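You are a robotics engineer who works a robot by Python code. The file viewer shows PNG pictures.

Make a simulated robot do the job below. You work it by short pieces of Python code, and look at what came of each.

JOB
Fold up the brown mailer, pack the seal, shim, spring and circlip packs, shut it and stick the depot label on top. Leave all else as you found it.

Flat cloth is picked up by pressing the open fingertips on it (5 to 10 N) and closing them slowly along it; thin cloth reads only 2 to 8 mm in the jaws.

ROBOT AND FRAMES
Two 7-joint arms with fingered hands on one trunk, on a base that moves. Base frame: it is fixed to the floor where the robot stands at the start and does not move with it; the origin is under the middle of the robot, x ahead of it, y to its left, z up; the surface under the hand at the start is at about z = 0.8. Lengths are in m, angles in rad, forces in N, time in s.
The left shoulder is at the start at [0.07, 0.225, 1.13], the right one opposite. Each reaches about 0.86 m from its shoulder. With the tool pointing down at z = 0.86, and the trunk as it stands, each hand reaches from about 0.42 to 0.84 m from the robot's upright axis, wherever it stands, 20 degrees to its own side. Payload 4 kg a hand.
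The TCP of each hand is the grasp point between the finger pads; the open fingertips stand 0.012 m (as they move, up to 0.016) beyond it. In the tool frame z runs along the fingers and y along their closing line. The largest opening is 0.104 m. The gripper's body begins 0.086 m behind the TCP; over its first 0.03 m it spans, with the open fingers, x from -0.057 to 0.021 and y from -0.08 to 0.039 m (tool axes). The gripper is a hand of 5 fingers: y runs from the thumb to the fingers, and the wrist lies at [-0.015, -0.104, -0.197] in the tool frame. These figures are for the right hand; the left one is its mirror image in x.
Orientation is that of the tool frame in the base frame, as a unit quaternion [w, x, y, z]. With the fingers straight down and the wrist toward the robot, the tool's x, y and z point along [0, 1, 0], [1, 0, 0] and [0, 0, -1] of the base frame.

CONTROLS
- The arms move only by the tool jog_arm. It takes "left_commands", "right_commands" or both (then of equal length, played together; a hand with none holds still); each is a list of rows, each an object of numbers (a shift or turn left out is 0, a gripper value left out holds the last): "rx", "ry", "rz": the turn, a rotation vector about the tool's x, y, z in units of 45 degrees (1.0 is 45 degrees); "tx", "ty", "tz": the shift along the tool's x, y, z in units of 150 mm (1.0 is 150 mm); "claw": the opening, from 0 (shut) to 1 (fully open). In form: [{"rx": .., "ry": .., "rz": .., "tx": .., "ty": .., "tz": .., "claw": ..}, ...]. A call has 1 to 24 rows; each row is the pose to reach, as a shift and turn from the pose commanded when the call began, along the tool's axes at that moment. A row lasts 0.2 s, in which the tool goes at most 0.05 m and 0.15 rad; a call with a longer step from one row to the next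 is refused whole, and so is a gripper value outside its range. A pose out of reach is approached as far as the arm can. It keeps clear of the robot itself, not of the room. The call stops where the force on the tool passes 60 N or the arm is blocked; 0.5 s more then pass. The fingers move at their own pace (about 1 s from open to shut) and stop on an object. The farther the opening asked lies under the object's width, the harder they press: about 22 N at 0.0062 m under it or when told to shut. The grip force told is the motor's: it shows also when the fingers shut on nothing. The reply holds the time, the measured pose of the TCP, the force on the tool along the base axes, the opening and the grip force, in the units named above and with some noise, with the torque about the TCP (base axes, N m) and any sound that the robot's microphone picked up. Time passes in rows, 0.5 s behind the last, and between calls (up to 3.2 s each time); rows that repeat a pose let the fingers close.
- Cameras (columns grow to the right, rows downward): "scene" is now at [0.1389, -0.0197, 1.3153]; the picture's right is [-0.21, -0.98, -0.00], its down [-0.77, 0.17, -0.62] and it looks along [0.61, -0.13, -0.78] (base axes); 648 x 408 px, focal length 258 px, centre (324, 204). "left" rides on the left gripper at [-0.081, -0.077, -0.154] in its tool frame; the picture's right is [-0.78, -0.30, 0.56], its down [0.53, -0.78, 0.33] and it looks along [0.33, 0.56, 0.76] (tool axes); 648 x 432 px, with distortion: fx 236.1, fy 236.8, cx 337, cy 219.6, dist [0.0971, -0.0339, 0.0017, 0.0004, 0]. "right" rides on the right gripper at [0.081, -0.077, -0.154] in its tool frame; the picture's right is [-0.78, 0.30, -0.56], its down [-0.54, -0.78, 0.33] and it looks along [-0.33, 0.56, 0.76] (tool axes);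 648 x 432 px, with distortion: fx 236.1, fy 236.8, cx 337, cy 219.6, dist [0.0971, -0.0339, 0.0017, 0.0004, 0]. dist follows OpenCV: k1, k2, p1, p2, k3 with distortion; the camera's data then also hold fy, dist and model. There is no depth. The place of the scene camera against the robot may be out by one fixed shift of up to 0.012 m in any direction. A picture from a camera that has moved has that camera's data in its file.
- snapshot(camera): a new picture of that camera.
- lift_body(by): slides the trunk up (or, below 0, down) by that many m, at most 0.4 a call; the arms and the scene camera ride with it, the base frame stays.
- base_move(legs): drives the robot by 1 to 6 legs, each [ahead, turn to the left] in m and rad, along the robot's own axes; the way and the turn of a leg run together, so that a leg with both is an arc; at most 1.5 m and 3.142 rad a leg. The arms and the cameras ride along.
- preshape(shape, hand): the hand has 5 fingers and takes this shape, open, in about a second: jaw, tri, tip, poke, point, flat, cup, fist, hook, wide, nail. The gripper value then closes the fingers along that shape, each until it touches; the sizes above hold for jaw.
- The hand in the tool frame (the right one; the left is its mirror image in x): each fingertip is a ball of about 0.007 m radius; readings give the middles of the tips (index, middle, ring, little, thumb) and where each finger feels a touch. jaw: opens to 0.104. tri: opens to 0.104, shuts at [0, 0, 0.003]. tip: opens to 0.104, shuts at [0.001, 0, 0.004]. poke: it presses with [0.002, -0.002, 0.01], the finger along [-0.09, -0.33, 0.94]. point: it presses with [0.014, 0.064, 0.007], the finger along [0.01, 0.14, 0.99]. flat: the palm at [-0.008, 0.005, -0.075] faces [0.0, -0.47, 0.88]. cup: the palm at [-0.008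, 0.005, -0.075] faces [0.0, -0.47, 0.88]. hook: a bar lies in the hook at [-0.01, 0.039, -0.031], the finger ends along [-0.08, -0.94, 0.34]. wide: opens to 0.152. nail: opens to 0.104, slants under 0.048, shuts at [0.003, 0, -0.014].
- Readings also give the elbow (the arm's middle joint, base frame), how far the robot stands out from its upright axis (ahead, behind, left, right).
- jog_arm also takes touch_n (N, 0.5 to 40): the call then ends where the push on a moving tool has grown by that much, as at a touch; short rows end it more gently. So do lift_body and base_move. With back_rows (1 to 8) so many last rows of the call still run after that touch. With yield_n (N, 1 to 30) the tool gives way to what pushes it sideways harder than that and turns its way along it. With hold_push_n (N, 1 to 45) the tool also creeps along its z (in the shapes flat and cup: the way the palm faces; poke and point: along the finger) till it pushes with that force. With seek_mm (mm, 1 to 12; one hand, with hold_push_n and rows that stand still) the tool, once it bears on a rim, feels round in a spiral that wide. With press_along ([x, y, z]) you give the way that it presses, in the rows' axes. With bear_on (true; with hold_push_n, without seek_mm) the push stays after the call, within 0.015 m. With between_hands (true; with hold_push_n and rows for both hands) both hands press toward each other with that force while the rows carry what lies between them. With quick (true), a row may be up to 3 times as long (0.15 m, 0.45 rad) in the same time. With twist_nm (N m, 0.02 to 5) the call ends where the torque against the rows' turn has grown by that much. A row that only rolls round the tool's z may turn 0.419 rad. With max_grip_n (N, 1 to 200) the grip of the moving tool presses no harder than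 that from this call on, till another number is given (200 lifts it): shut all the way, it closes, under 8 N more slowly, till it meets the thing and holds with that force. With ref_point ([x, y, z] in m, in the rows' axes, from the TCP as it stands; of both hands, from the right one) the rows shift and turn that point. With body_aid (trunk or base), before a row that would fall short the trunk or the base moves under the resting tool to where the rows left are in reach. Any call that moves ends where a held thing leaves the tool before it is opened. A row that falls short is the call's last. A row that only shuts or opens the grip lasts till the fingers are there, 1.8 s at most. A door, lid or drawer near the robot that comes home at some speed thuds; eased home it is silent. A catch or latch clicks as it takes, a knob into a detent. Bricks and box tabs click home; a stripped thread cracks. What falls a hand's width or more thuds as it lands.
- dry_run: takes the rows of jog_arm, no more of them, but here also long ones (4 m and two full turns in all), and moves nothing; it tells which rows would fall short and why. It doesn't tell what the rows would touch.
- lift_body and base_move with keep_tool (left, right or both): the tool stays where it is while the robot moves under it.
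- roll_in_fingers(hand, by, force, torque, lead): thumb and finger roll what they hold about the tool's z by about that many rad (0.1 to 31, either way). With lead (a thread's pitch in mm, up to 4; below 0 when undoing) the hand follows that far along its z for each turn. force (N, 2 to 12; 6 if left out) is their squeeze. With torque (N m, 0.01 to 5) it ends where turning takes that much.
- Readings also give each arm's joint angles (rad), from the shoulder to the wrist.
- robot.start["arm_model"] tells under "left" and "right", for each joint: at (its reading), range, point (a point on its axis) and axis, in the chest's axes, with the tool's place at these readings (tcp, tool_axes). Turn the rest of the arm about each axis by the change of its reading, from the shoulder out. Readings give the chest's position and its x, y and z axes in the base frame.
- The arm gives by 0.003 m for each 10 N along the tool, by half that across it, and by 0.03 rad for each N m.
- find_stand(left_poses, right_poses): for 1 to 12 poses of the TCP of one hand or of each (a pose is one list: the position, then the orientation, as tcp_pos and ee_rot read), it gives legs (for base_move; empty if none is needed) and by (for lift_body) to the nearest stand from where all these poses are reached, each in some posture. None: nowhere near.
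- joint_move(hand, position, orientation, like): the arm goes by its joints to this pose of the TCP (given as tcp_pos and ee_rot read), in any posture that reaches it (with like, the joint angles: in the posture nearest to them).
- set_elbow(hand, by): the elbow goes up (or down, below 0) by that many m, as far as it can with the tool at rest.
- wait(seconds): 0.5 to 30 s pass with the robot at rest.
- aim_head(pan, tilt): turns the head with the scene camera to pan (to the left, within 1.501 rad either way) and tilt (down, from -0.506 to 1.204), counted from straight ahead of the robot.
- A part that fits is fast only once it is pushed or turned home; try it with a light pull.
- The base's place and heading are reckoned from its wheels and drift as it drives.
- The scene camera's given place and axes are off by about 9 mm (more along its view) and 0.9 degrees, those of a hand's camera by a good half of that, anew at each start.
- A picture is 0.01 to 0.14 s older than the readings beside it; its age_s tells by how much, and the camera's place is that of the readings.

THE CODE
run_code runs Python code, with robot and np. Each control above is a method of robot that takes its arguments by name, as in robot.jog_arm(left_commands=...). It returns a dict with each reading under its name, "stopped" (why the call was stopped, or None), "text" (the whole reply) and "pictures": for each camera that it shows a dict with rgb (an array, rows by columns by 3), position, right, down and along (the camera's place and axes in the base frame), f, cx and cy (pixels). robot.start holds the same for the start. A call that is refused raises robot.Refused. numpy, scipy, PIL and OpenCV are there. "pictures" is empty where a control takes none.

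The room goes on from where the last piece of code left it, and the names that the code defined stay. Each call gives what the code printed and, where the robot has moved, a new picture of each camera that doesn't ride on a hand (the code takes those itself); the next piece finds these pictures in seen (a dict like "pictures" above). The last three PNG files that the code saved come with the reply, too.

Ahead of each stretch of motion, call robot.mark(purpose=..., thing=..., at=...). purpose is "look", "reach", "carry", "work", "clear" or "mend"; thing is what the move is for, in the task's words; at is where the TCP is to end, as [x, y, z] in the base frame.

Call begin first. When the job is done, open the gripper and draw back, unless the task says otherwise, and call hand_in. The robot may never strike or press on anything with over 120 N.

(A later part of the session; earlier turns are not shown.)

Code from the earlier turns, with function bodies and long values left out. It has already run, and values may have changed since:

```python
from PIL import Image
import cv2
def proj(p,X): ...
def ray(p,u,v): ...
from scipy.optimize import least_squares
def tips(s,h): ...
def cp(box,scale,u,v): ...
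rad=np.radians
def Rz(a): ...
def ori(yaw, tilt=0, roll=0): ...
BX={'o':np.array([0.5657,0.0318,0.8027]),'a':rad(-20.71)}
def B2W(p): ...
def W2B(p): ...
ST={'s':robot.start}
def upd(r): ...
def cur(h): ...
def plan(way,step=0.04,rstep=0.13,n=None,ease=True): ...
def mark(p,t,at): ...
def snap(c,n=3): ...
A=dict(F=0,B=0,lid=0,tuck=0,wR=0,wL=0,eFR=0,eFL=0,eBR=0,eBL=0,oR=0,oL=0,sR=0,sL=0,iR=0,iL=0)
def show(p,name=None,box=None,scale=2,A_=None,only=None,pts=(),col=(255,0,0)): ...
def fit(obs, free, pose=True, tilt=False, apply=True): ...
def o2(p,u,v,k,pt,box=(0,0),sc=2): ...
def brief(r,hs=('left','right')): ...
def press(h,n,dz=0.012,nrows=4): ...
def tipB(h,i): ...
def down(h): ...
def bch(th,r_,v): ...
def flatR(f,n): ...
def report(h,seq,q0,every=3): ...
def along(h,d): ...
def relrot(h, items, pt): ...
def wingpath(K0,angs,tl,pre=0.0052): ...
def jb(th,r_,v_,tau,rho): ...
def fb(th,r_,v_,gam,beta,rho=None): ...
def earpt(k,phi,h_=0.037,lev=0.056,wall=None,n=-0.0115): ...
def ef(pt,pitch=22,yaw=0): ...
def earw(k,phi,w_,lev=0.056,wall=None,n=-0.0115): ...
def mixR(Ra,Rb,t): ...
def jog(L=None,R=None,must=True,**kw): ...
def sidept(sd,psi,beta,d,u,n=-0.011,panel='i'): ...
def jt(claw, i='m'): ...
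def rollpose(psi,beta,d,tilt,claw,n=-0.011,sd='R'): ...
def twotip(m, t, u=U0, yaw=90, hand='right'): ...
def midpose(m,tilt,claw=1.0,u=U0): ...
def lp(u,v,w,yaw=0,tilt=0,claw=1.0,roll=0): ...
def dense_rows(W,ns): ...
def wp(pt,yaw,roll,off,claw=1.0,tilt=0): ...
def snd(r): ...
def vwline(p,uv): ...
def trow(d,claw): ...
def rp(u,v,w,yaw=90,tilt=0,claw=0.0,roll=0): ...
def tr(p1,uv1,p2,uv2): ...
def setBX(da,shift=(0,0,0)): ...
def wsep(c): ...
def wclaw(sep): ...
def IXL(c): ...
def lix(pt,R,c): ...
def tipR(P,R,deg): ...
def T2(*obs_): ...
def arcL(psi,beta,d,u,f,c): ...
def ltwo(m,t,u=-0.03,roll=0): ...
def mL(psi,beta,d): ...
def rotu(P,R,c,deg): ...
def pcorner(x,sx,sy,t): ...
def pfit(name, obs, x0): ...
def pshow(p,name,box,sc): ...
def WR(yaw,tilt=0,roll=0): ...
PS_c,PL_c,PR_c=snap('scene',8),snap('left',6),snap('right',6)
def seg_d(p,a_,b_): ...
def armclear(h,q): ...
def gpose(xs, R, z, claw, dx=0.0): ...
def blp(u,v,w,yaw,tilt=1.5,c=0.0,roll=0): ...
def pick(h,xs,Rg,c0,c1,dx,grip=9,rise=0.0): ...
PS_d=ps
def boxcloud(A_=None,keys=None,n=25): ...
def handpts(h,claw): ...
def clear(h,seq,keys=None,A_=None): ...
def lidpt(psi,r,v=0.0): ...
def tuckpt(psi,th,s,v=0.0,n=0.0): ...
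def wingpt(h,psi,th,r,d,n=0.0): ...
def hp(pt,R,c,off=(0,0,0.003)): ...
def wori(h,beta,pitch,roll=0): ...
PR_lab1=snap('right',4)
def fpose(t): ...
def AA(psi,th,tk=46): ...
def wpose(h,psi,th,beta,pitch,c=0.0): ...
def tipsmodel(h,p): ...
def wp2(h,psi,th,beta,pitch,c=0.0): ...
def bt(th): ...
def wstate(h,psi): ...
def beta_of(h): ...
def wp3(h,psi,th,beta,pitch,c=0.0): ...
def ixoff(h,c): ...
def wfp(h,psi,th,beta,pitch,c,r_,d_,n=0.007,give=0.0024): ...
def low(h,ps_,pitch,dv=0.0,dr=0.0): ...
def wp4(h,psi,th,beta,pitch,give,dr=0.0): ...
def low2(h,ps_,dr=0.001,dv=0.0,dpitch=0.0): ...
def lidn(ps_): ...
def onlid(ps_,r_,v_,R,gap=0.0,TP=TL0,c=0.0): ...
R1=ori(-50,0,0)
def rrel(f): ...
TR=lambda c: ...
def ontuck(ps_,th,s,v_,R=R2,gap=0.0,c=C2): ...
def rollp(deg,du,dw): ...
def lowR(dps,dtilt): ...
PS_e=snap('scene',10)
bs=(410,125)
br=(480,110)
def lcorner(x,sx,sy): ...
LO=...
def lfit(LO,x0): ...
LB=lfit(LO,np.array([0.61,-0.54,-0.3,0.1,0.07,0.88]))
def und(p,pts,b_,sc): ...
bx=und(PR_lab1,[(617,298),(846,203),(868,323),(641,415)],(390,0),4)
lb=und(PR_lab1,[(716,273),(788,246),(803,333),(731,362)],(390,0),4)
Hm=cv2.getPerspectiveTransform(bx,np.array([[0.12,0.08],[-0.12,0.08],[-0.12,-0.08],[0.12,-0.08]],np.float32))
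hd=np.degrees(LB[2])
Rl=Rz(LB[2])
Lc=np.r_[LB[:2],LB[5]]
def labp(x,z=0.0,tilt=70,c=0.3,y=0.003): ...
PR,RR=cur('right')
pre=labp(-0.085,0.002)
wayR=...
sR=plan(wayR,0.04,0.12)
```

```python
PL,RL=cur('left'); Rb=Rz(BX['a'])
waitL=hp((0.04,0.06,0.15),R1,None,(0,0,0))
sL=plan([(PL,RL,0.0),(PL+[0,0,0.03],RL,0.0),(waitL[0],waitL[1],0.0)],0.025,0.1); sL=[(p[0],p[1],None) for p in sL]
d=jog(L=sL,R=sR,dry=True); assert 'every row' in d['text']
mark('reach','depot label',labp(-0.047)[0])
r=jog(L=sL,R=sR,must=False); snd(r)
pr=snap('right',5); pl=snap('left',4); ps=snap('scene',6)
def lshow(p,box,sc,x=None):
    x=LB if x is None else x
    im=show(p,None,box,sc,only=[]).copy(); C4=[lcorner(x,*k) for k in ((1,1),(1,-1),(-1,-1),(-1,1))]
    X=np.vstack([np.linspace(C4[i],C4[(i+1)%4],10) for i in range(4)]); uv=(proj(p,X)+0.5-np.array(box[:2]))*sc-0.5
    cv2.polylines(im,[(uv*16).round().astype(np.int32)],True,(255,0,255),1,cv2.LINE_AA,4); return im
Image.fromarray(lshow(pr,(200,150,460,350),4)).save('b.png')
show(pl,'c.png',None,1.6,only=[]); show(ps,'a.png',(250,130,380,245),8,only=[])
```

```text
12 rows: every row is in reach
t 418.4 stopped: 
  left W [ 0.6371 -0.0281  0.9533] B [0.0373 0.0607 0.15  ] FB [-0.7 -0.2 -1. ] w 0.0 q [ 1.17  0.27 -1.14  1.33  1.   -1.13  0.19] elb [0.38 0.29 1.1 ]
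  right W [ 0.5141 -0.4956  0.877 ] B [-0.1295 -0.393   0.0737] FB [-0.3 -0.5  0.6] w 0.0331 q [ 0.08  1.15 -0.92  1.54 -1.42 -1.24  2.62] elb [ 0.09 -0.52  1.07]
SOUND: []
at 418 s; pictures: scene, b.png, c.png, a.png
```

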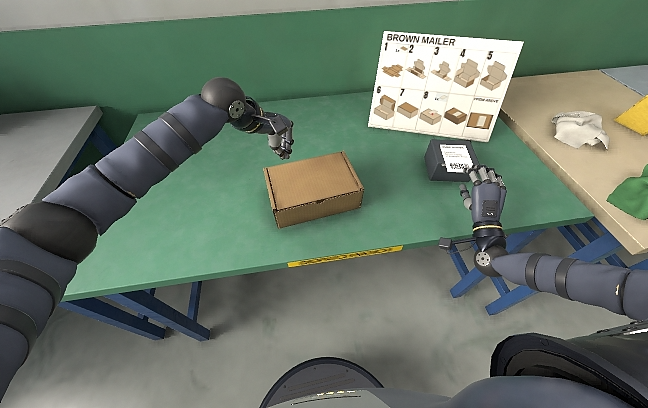

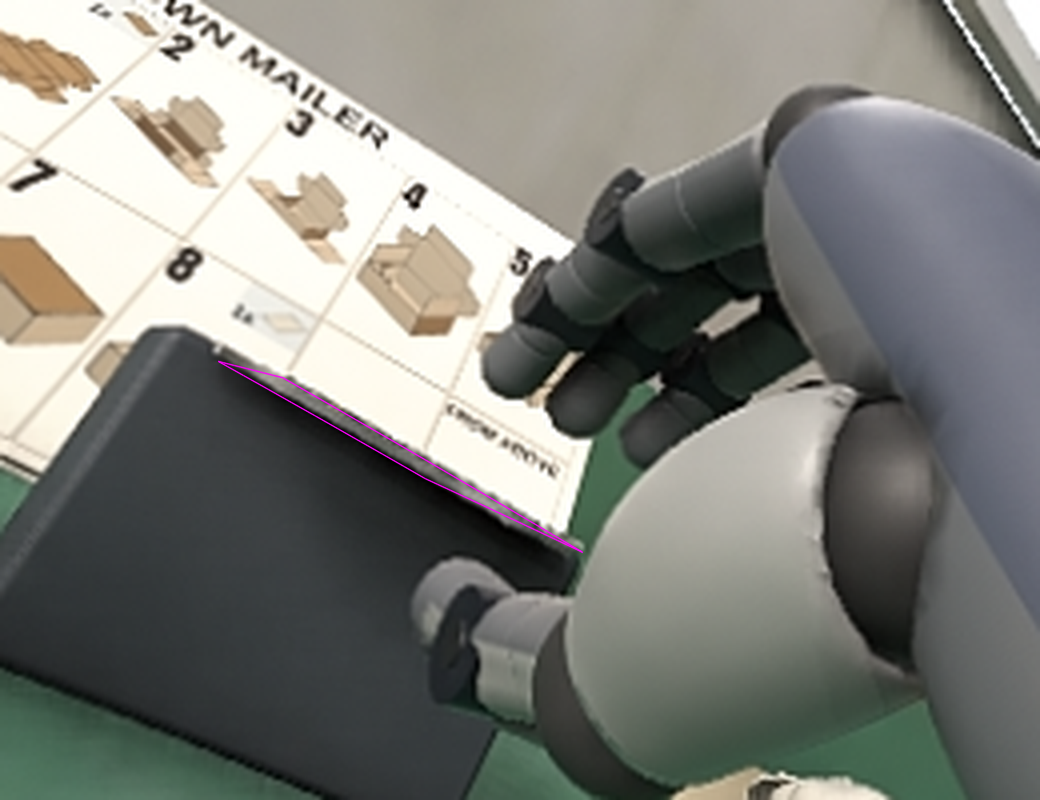

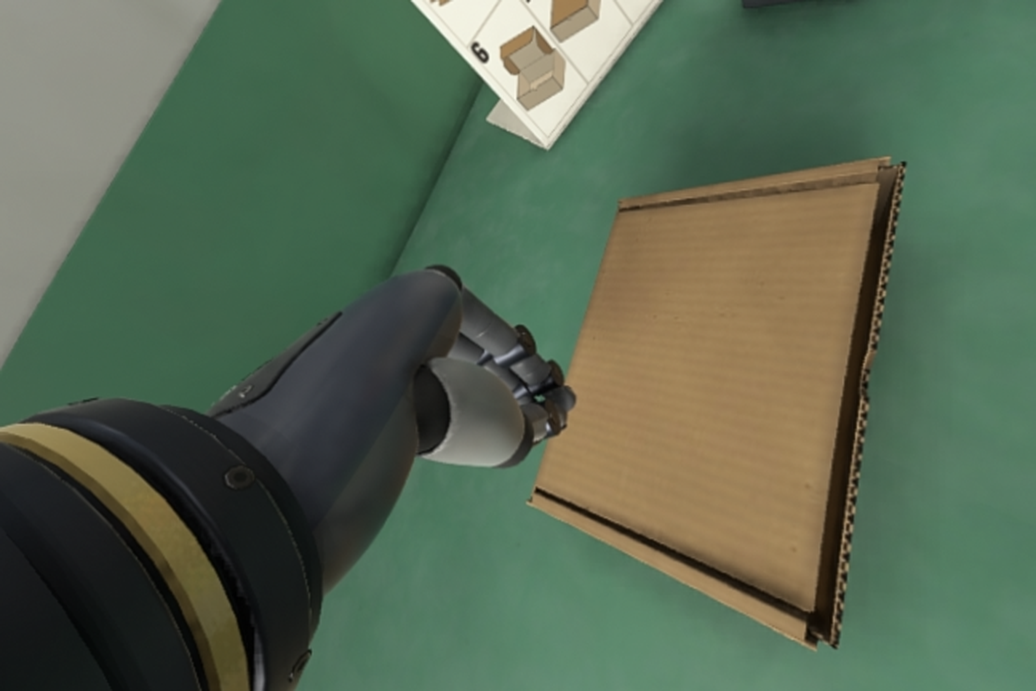

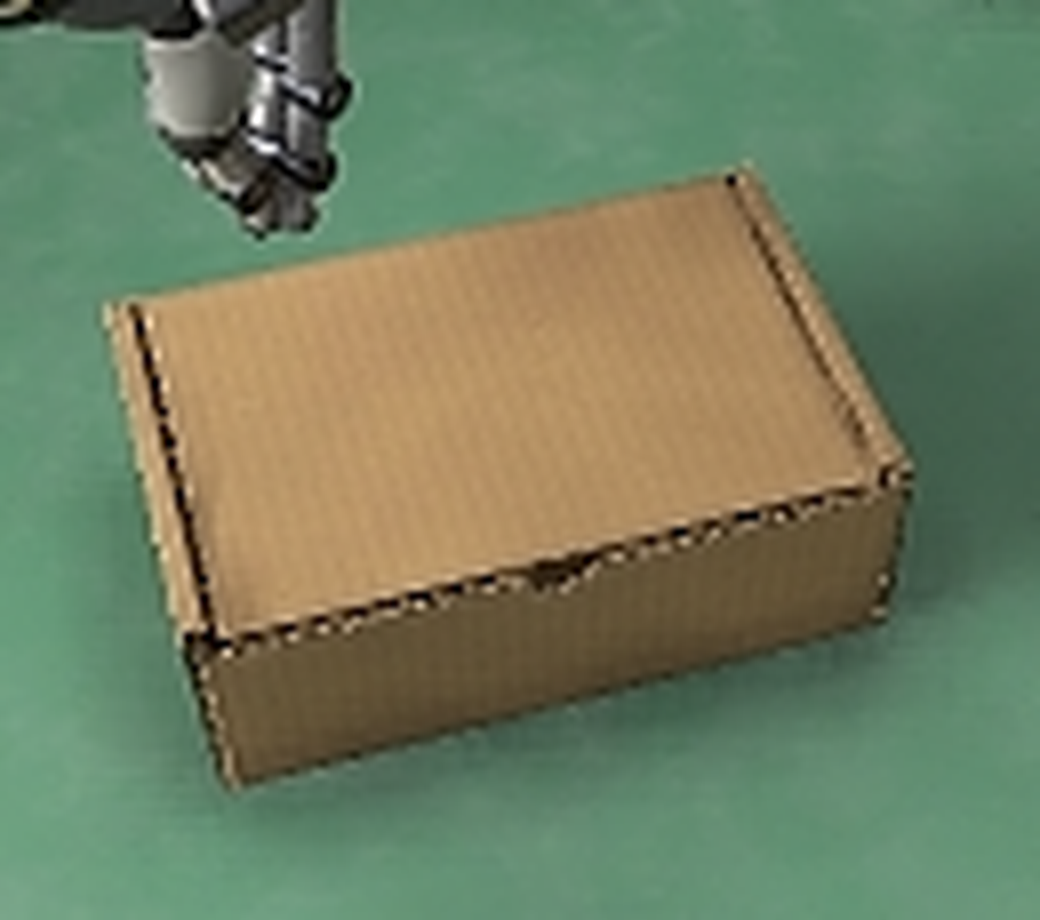

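```python
s=[labp(x_,0.0012,c=c_) for x_,c_ in ((-0.072,0.3),(-0.056,0.25),(-0.0475,0.2),(-0.047,0.2))]
r=jog(R=s,must=False)
pr=snap('right',3); Image.fromarray(lshow(pr,(200,150,460,350),4)).save('a.png')
X=(tips(ST['s'],'right')-Lc)@Rl; print(X.round(4))
r=upd(robot.jog_arm(right_commands=[{'claw':0.0}],max_grip_n=8)); brief(r,['right']); snd(r)
print(((tips(ST['s'],'right')-Lc)@Rl).round(4))
pr=snap('right',3); Image.fromarray(lshow(pr,(200,150,460,350),4)).save('b.png'); ps=snap('scene',4); Image.fromarray(lshow(ps,(410,125,520,215),9)).save('c.png')
```

```text
t 419.6 stopped: 
  right W [ 0.5541 -0.5035  0.8745] B [-0.0904 -0.4047  0.0712] FB [0.8 0.1 0.8] w 0.0241 q [ 0.2   1.08 -0.95  1.41 -1.44 -1.15  2.65] elb [ 0.11 -0.5   1.06]
[[-0.0385  0.0113  0.0159]
 [-0.0385 -0.0054  0.0176]
 [-0.0424 -0.021   0.0181]
 [-0.0529 -0.038   0.0252]
 [-0.0529  0.0053 -0.0151]]
t 421.1 stopped: 
  right W [ 0.554  -0.5042  0.874 ] B [-0.0906 -0.4054  0.0707] FB [-0.3  0.3  1.7] w 0.0 q [ 0.2   1.08 -0.95  1.41 -1.44 -1.15  2.65] elb [ 0.11 -0.51  1.05]
  * left_mean force [0.08, 0.2, -0.19]
  * right_mean force [0.01, 0.0, 0.6]
  * right_touch [[0.0063, 0.0015, 0.0057], [-0.0107, 0.0019, 0.0059], [-0.0275, 0.0013, 0.0019], None, [0.0002, -0.0017, -0.0032]]
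SOUND: []
[[-0.0421  0.0105  0.0053]
 [-0.041  -0.0063  0.0077]
 [-0.0462 -0.0233  0.0062]
 [-0.0581 -0.038   0.0087]
 [-0.048   0.0039 -0.006 ]]
at 421 s; pictures: scene, a.png, b.png, c.png
```

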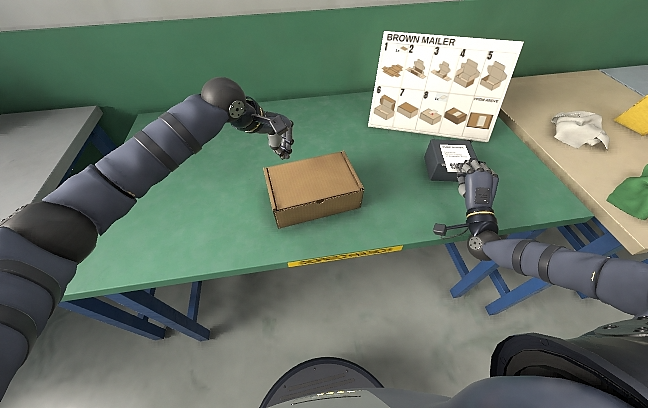

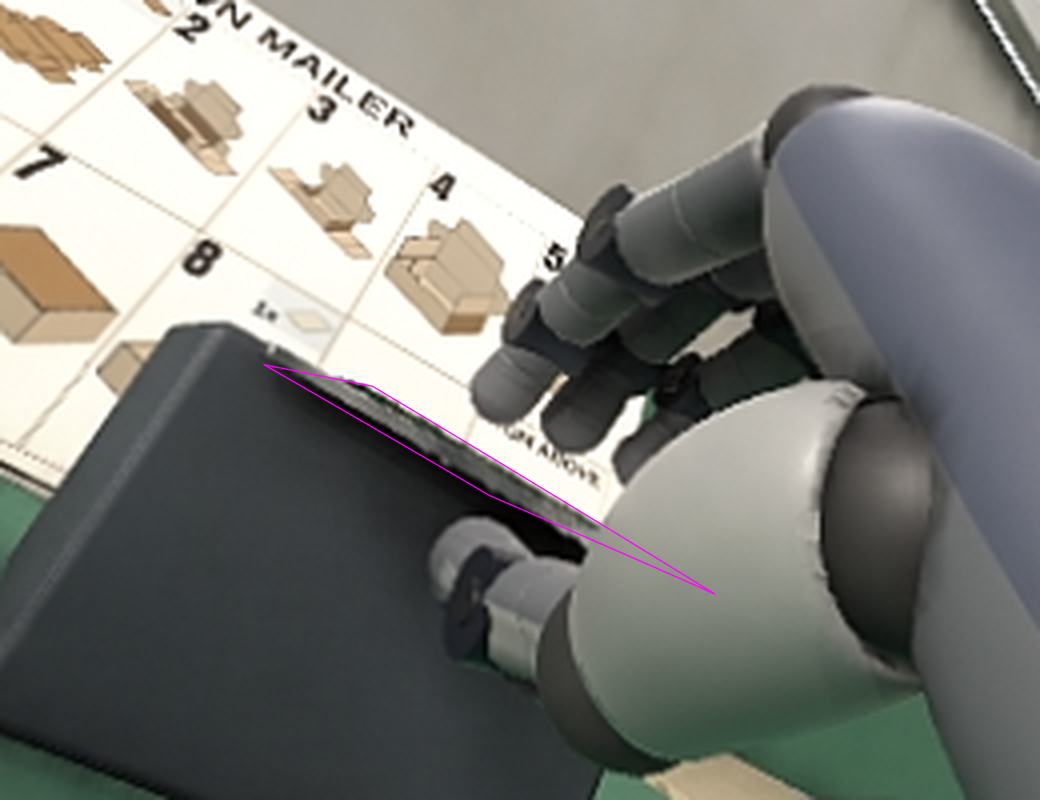

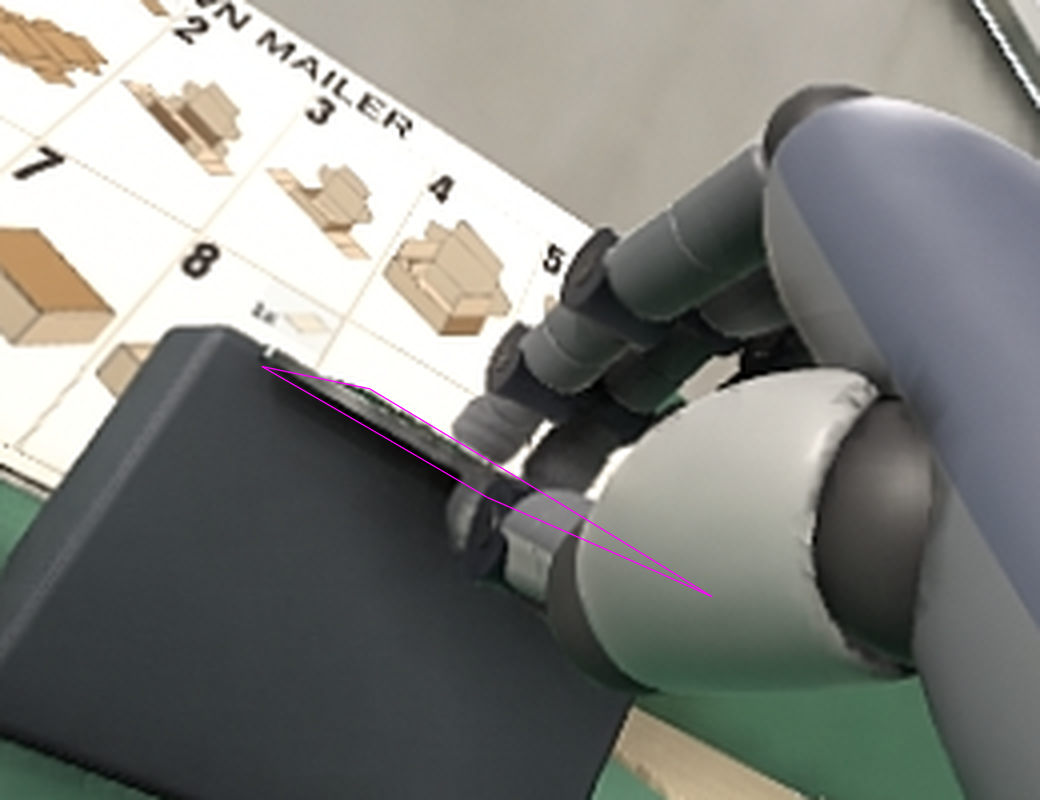

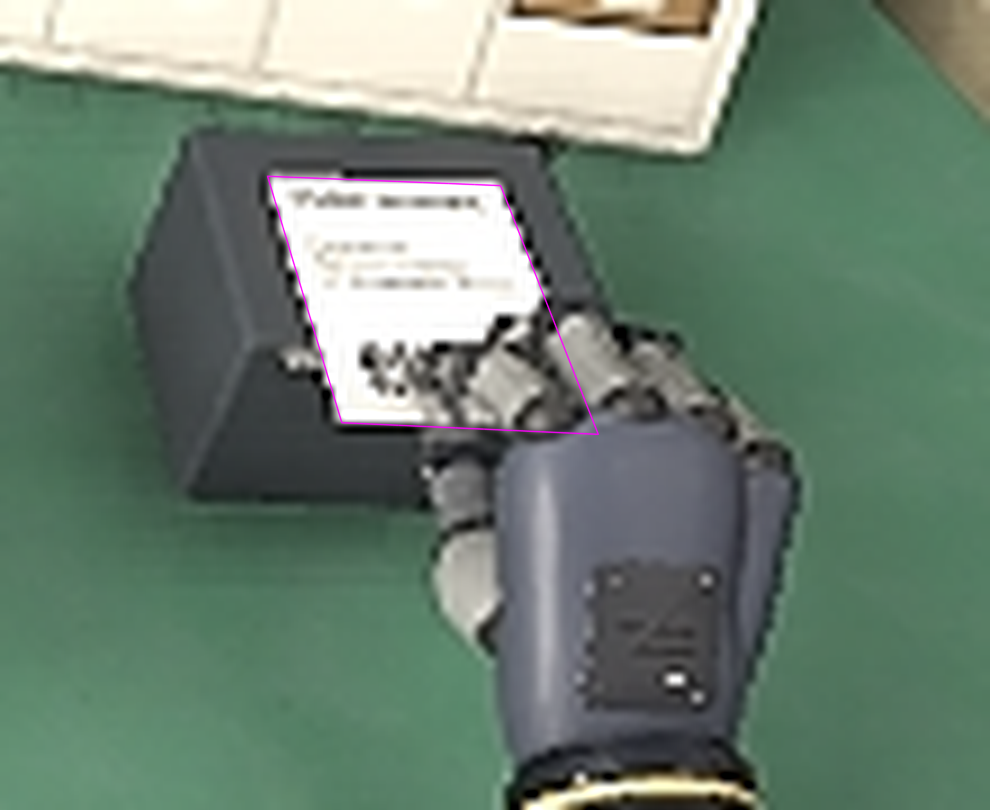

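```python
PR,RR=cur('right')
s=[(PR+Rl@np.array([dx,0,dz]),RR,None) for dx,dz in ((-0.005,0.001),(-0.012,0.003),(-0.02,0.006),(-0.03,0.010))]
mark('work','depot label',s[-1][0])
r=jog(R=s,touch_n=9,must=False); snd(r)
pr=snap('right',3); Image.fromarray(lshow(pr,(160,130,480,370),3.3)).save('b.png'); ps=snap('scene',4); Image.fromarray(lshow(ps,(410,125,520,215),9)).save('c.png')
```

```text
t 422.2 stopped: stopped in row 3 (right hand): the force on the tool changed by as much as was asked; the 
  right W [ 0.5529 -0.5035  0.8761] B [-0.0916 -0.4046  0.0728] FB [2.3 0.5 2. ] w 0.0 q [ 0.19  1.09 -0.94  1.42 -1.44 -1.16  2.65] elb [ 0.12 -0.51  1.06]
  * right_touch [[0.0063, 0.0019, 0.0062], [-0.0122, 0.0013, 0.0047], [-0.0277, 0.0001, 0.0019], None, [0.0009, -0.0002, -0.0007]]
SOUND: []
at 422 s; pictures: scene, b.png, c.png
```

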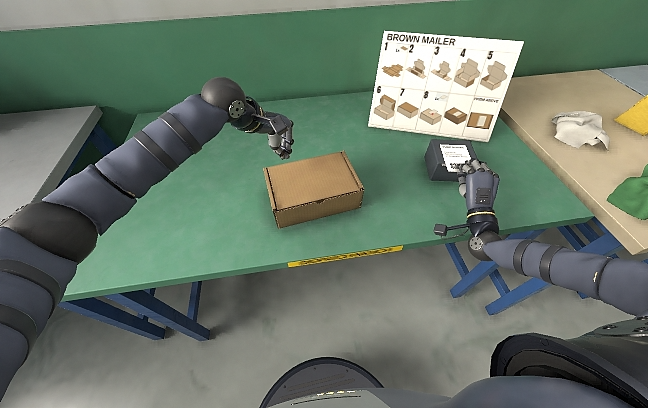

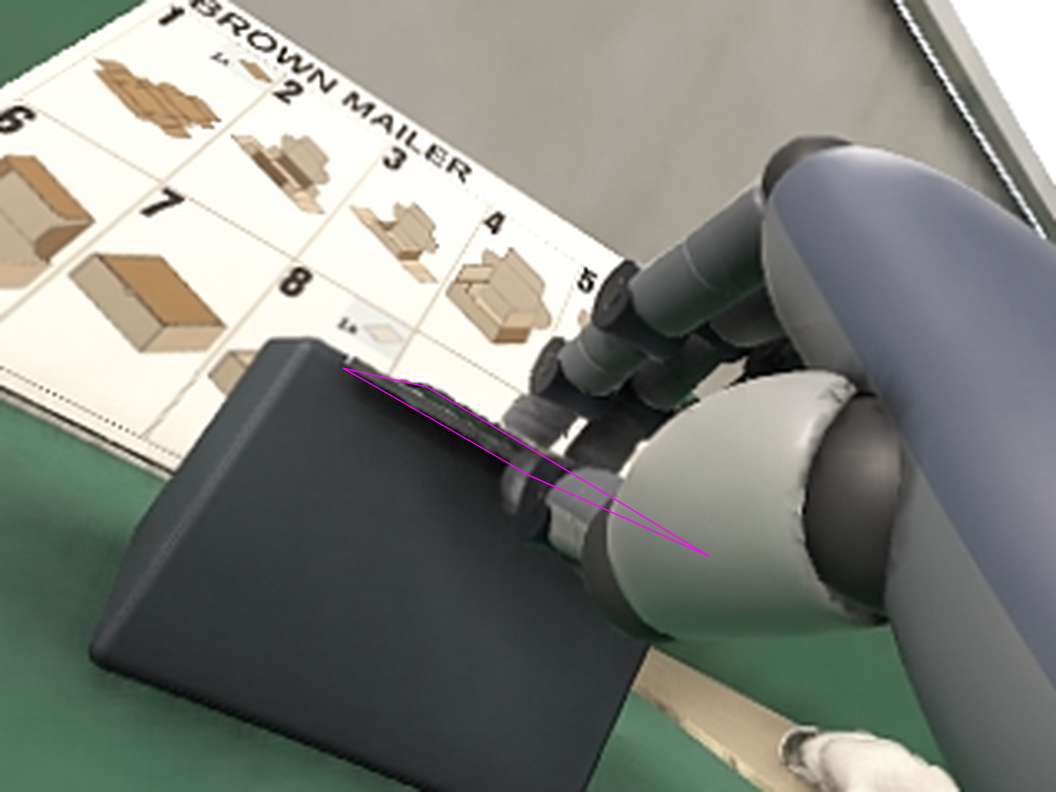

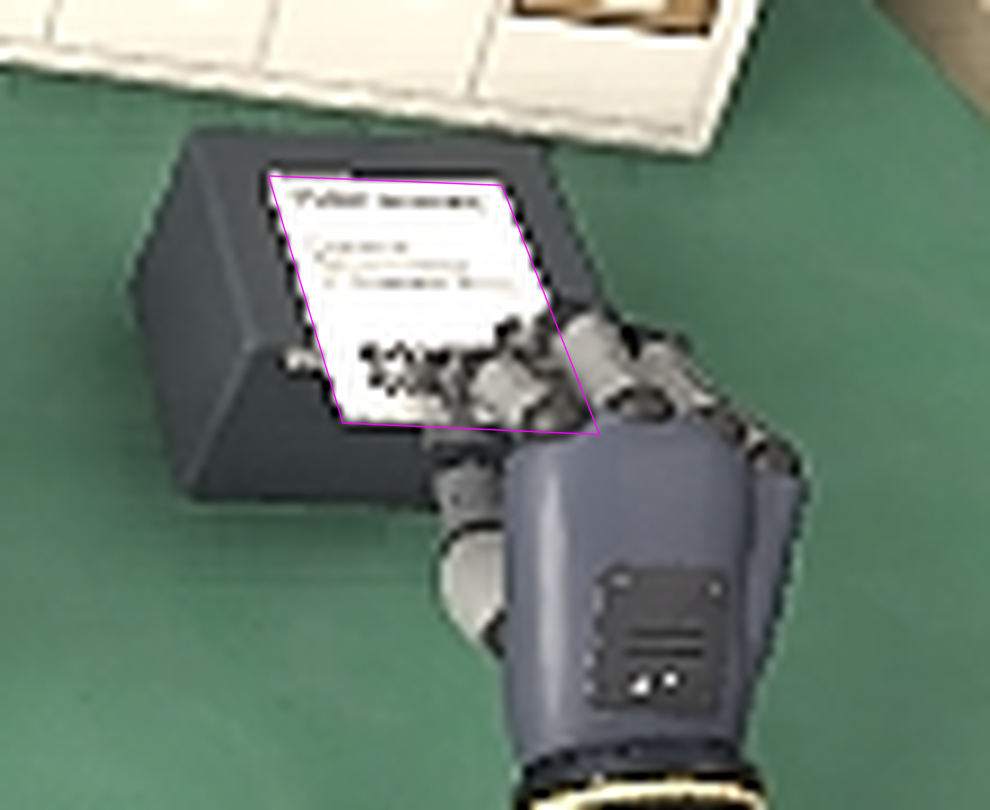

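```python
PR,RR=cur('right')
s=[(PR+Rl@np.array([dx,0,dz]),RR,None) for dx,dz in ((0.001,0.005),(0.0012,0.011),(0.0015,0.018),(0.002,0.025))]
mark('work','depot label',s[-1][0])
r=jog(R=s,touch_n=8,must=False); snd(r)
pr=snap('right',3); Image.fromarray(lshow(pr,(160,130,480,370),3.3)).save('b.png'); ps=snap('scene',4); Image.fromarray(lshow(ps,(410,125,520,215),9)).save('c.png')
```

```text
t 423.6 stopped: 
  right W [ 0.5547 -0.5032  0.9008] B [-0.0898 -0.4045  0.0975] FB [ 0.2 -0.2  0.2] w 0.0 q [ 0.18  1.14 -0.92  1.51 -1.38 -1.14  2.6 ] elb [ 0.11 -0.52  1.07]
  * right_touch [[0.0058, 0.0013, 0.0034], [-0.0107, 0.0018, 0.0031], None, None, [-0.0002, 0.0001, 0.0025]]
SOUND: []
at 424 s; pictures: scene, b.png, c.png
```

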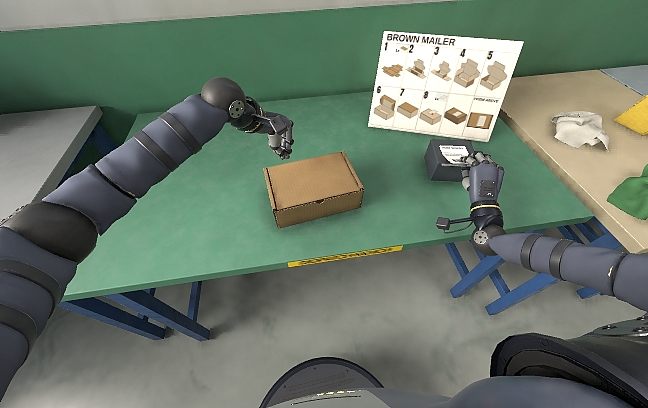

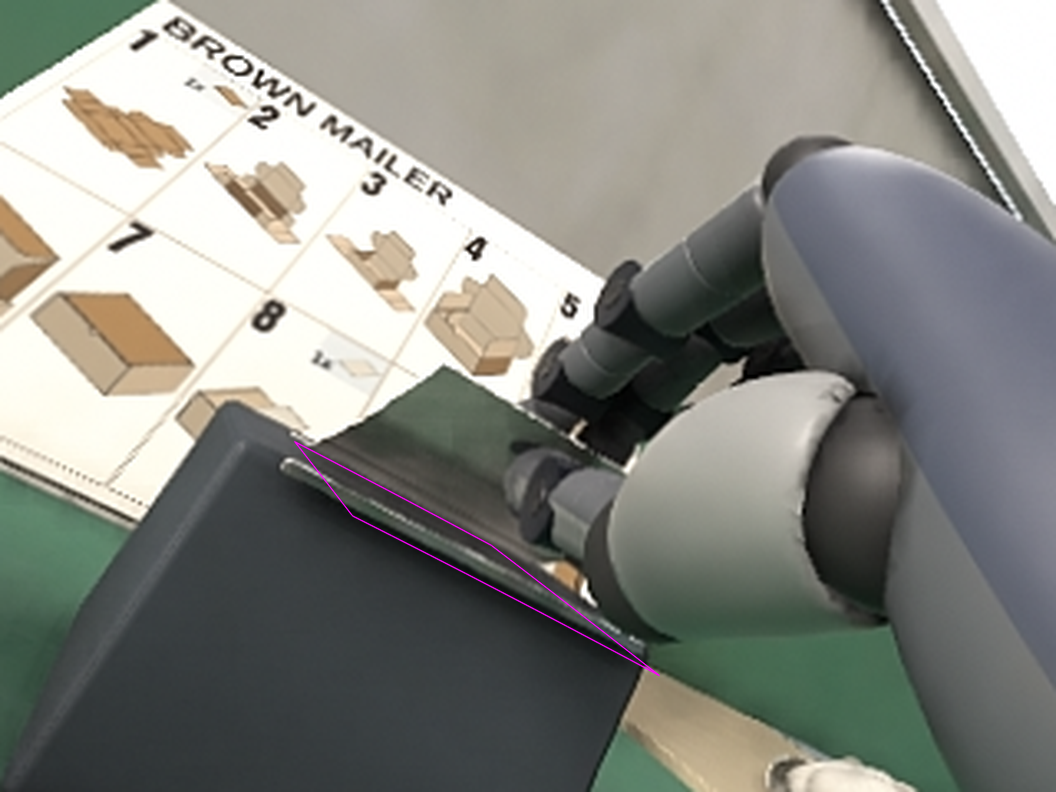

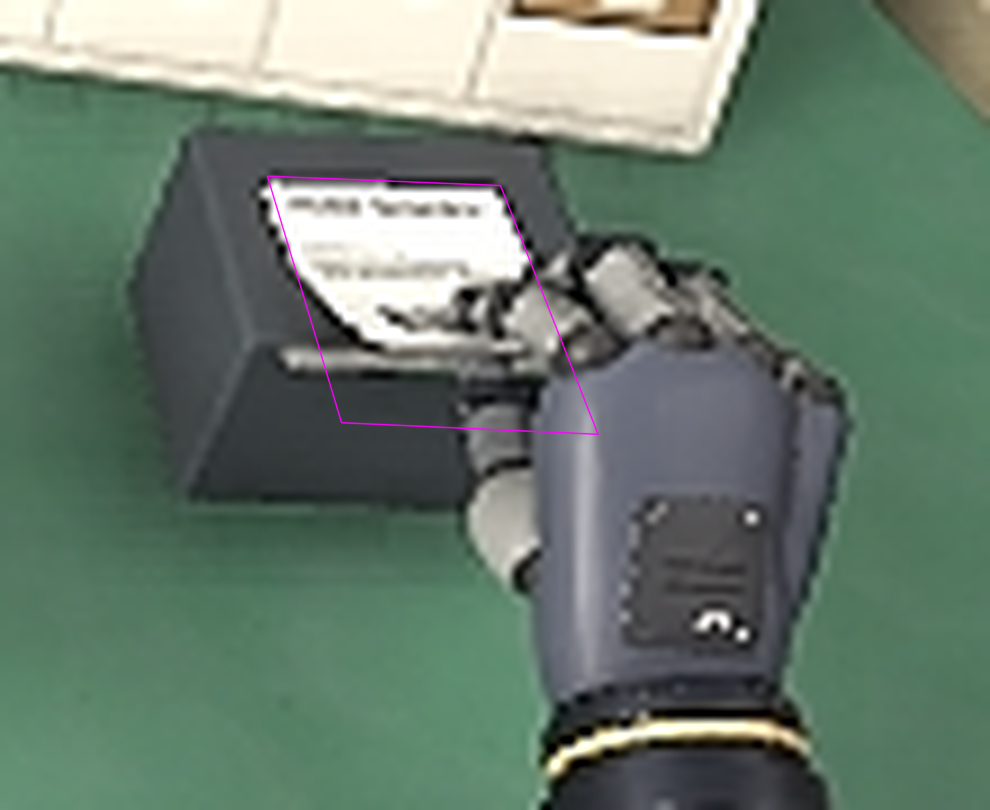

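```python
PR,RR=cur('right')
s=[(PR+Rl@np.array([dx,dy,dz]),RR,None) for dx,dy,dz in ((0.002,0,0.012),(0.002,0,0.03),(0.0,0.004,0.05),(-0.004,0.015,0.07),(-0.008,0.03,0.08))]
mark('carry','depot label',B2W((-0.047,-0.011,0.11)))
r=jog(R=s,must=False); snd(r)
pr=snap('right',3); show(pr,'b.png',(160,130,520,400),3,only=[]); ps=snap('scene',4); show(ps,'c.png',(400,100,530,210),8,only=[])
```

```text
t 425.1 stopped: 
  right W [ 0.5541 -0.4711  0.9792] B [-0.0873 -0.3724  0.1759] FB [-0.2 -0.4 -0.4] w 0.0001 q [ 0.17  1.28 -0.84  1.82 -1.19 -1.14  2.38] elb [ 0.1  -0.53  1.11]
  * right_touch [[0.006, 0.0005, 0.0027], [-0.0111, 0.0005, 0.0026], None, None, [-0.0005, 0.0003, 0.0027]]
SOUND: []
at 425 s; pictures: scene, b.png, c.png
```

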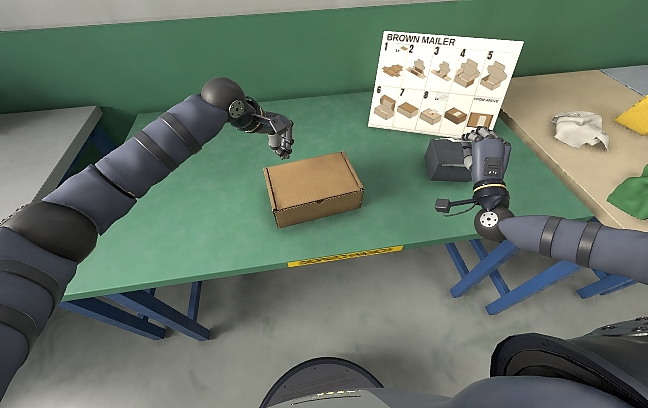

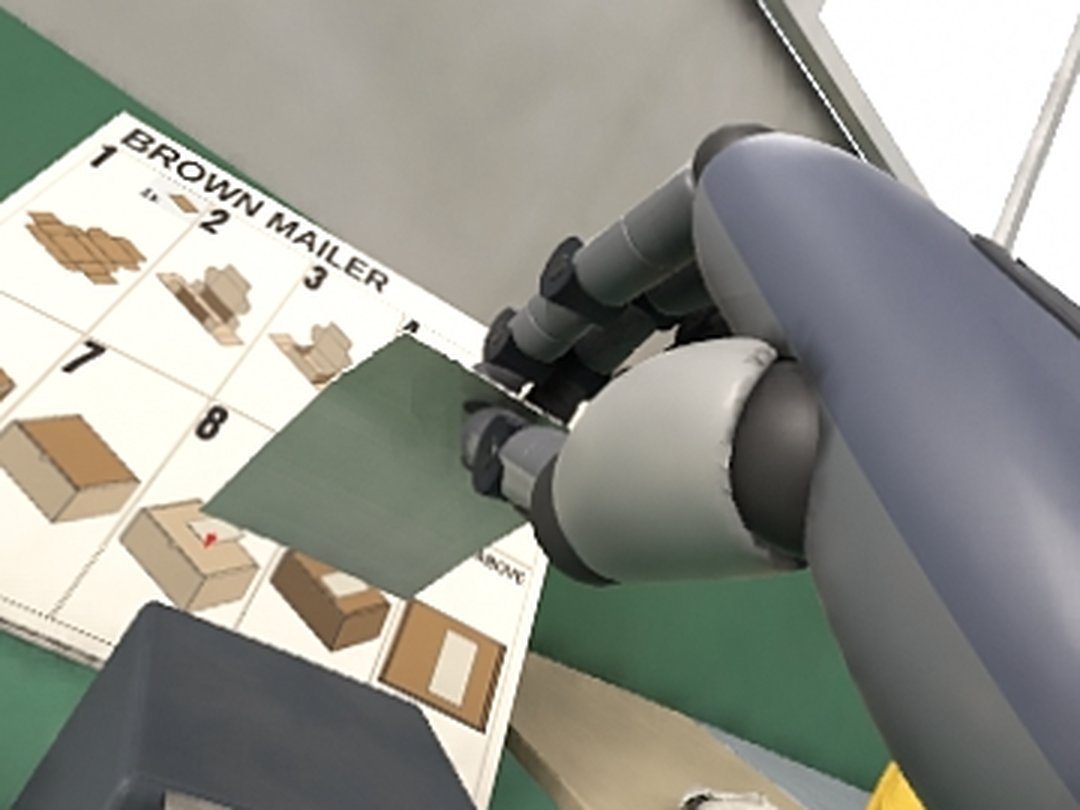

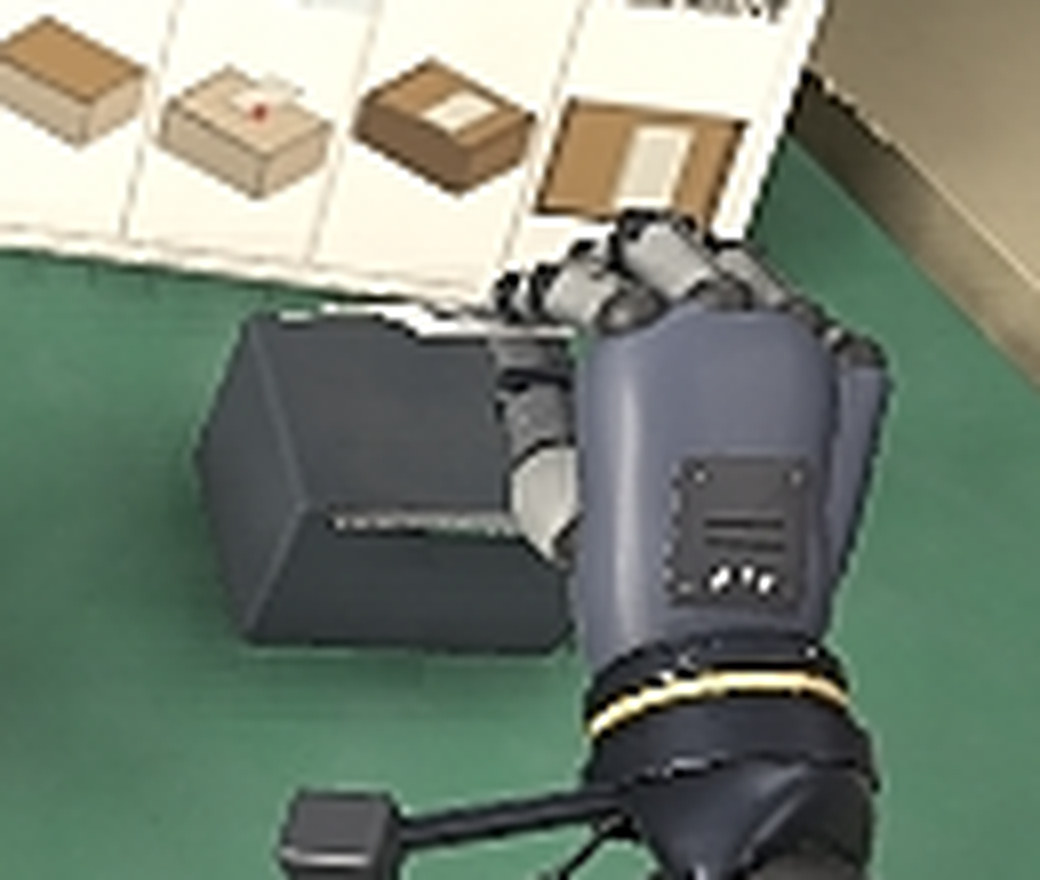

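```python
pr=snap('right',5); pl=snap('left',5); ps=snap('scene',8)
PR,RR=cur('right'); Rh=Rz(rad(hd))
def rdir(p,u,v,b_,sc):
    d=ray(p,*cp(b_,sc,u+.5,v+.5)); d=np.array(d[1] if isinstance(d,tuple) else d); return d/np.linalg.norm(d)
bb=(160,130); dL=rdir(pr,200,513,bb,3); dR=rdir(pr,413,598,bb,3); dN=rdir(pr,410,335,bb,3); o_=pr['position']
def res(t):
    a_=(o_+t[0]*dL-PR)@Rh; b_=(o_+t[1]*dR-PR)@Rh
    return [np.linalg.norm(a_-b_)-0.0773,(a_[2]-b_[2])*0.5,(a_[0]-b_[0])*0.3]
f=least_squares(res,[0.25,0.28]); FLc=(o_+f.x[0]*dL-PR)@Rh; FRc=(o_+f.x[1]*dR-PR)@Rh; print(FLc.round(4),FRc.round(4),f.fun.round(4))
X=T2((pr,200,513,bb,3),(ps,280,318,(400,100),8)); X=np.array(X[0] if isinstance(X,tuple) else X); print('tri far-left',((X-PR)@Rh).round(4))
X=T2((pr,410,335,bb,3),(ps,420,336,(400,100),8)); X=np.array(X[0] if isinstance(X,tuple) else X); print('tri near-left',((X-PR)@Rh).round(4))
A.update(AA(91,90,90))
b=(250,130)
obs=[o2(ps,237,788,'base',(-0.078,0.1155),b,8),o2(ps,882,618,'base',(-0.078,-0.1155),b,8),o2(ps,200,655,'F',(-0.159,0.1155),b,8),o2(ps,910,478,'F',(-0.159,-0.1155),b,8),o2(ps,145,302,'lid',(0.159,0.106,-0.0015),b,8),o2(ps,725,174,'lid',(0.159,-0.106,-0.0015),b,8),
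     o2(pl,880,184,'lid',(0.309,-0.106,-0.0015),(0,0),1.6),o2(pl,812,612,'lid',(0.309,0.106,-0.0015),(0,0),1.6),o2(pl,620,211,'lid',(0.159,-0.106,-0.0015),(0,0),1.6),o2(pl,536,486,'lid',(0.159,0.106,-0.0015),(0,0),1.6)]
x=fit(obs,['lid']); print(BX,np.degrees(BX['a']),A['lid']+A['B'])
show(ps,'a.png',(250,130,380,245),8,only=['lid','F']); show(pl,'c.png',None,1.6,only=['lid','F'])
```

```text
[ 0.0841  0.034  -0.0623] [ 0.0856 -0.0432 -0.0598] [-0.     -0.0013 -0.0005]
tri far-left [ 0.0838  0.0352 -0.0628]
tri near-left [-0.0104  0.0324  0.0051]
shift [ 0.0054  0.0002 -0.    ] yaw,pitch,roll [-1.6  0.  -0. ] {'lid': np.float64(88.3)} res [-0.8 -0.5 -1.3  0.4 -0.8 -0.2 -1.1  0.5 -0.4 -0.5 -0.9  0.2  0.7 -0.1  1.1 -0.9 -1.5  0.9 -0.6 -1.4]
{'o': array([ 0.6111, -0.0919,  0.8033]), 'a': np.float64(0.0671703286059511)} 3.8485763376278603 181.5758829103084
at 425 s; pictures: a.png, c.png
```

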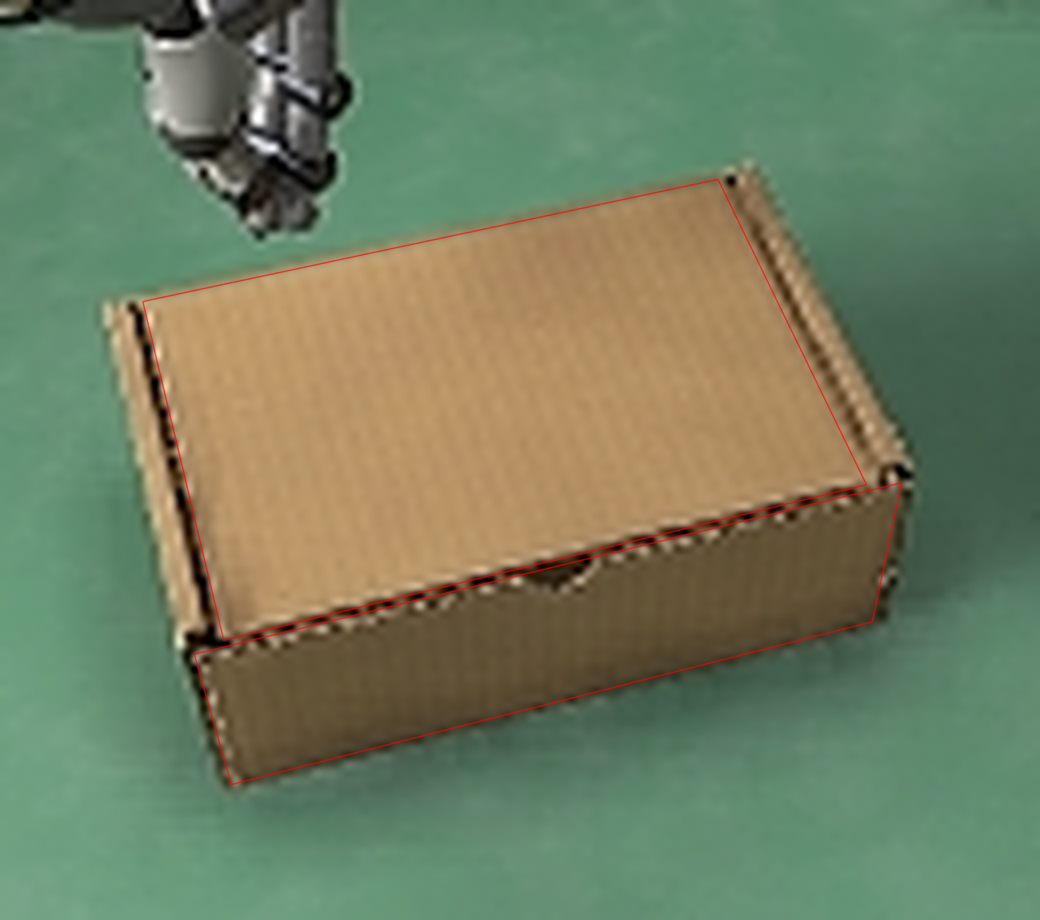

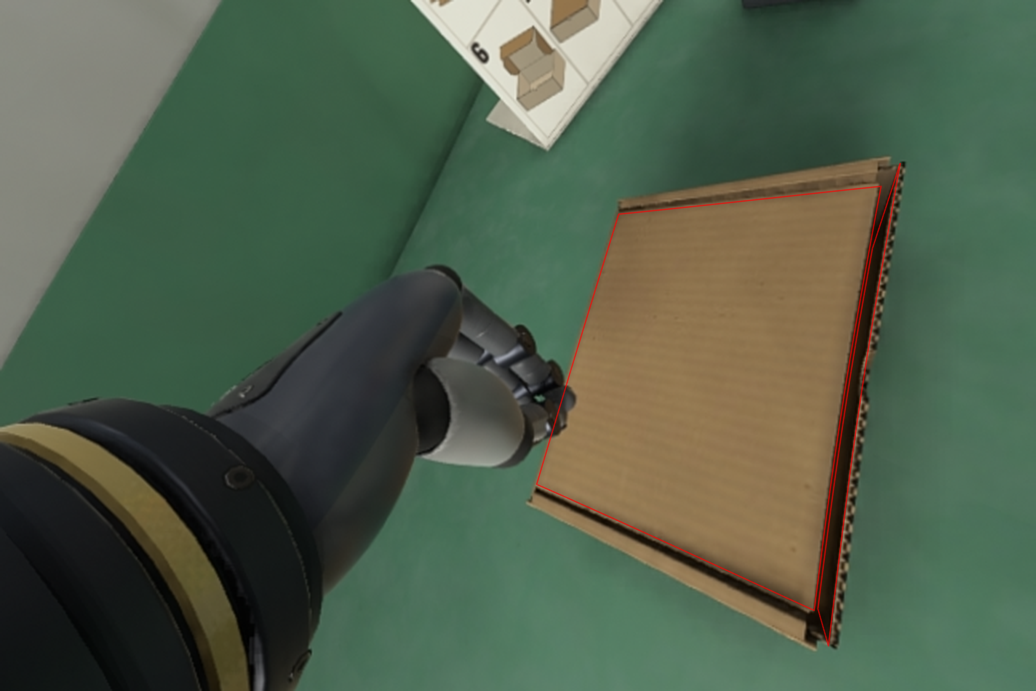

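```python
RLAB=ori(-1.2,70); VL=-0.0095
def lab(u,w,tilt=70,c=None,v=None): return hp((u,VL if v is None else v,w),ori(-1.2,tilt),c,(0,0,0))
hov=lab(-0.028,0.1555)
way=[(PR,RR,0.0),(np.array([0.56,-0.33,0.985]),mixR(RR,hov[1],0.45),0.0),(hov[0]+np.array([-0.003,-0.06,0.018]),mixR(RR,hov[1],0.92),0.0),(hov[0],hov[1],0.0)]
sR=[(p[0],p[1],None) for p in plan(way,0.035,0.1)]; print(len(sR),[round(p[0][2],3) for p in sR])
d=jog(R=sR,dry=True); assert 'every row' in d['text']
mark('carry','depot label',lab(-0.047,0.105)[0])
r=jog(R=sR,must=False); snd(r)
pr=snap('right',4); pl=snap('left',4); ps=snap('scene',6)
PR,RR=cur('right'); Rh2=Rz(BX['a']+rad(-1.2)); pts=[PR+Rh2@FLc,PR+Rh2@FRc]; print(W2B(np.array(pts)))
tg=[B2W((u_,v_,0.0825 if u_>0 else 0.0795)) for u_ in (0.057,-0.060) for v_ in (0.0245,-0.0525)]
show(pr,'b.png',(130,130,490,400),3,only=['lid'],pts=pts); show(pl,'c.png',(300,80,648,400),3,only=['lid'],pts=pts); show(ps,'a.png',(250,120,380,245),8,only=['lid'],pts=pts)
```

```text
12 [np.float64(0.981), np.float64(0.983), np.float64(0.984), np.float64(0.985), np.float64(0.985), np.float64(0.984), np.float64(0.983), np.float64(0.981), np.float64(0.979), np.float64(0.975), np.float64(0.965), np.float64(0.959)]
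12 rows: every row is in reach
t 428.0 stopped: 
  right W [ 0.5834 -0.1035  0.9597] B [-0.0284 -0.0097  0.1564] FB [ 0.9 -0.4 -0.5] w 0.0 q [ 0.4   0.57 -1.08  1.84 -1.34 -1.02  1.83] elb [ 0.19 -0.39  0.96]
  * right_touch [[0.0062, 0.0001, 0.0031], [-0.0106, 0.0011, 0.0031], None, None, [0.0, 0.0, 0.0028]]
SOUND: []
[[ 0.0563  0.0225  0.0941]
 [ 0.0562 -0.0548  0.0966]]
at 428 s; pictures: scene, b.png, c.png, a.png
```

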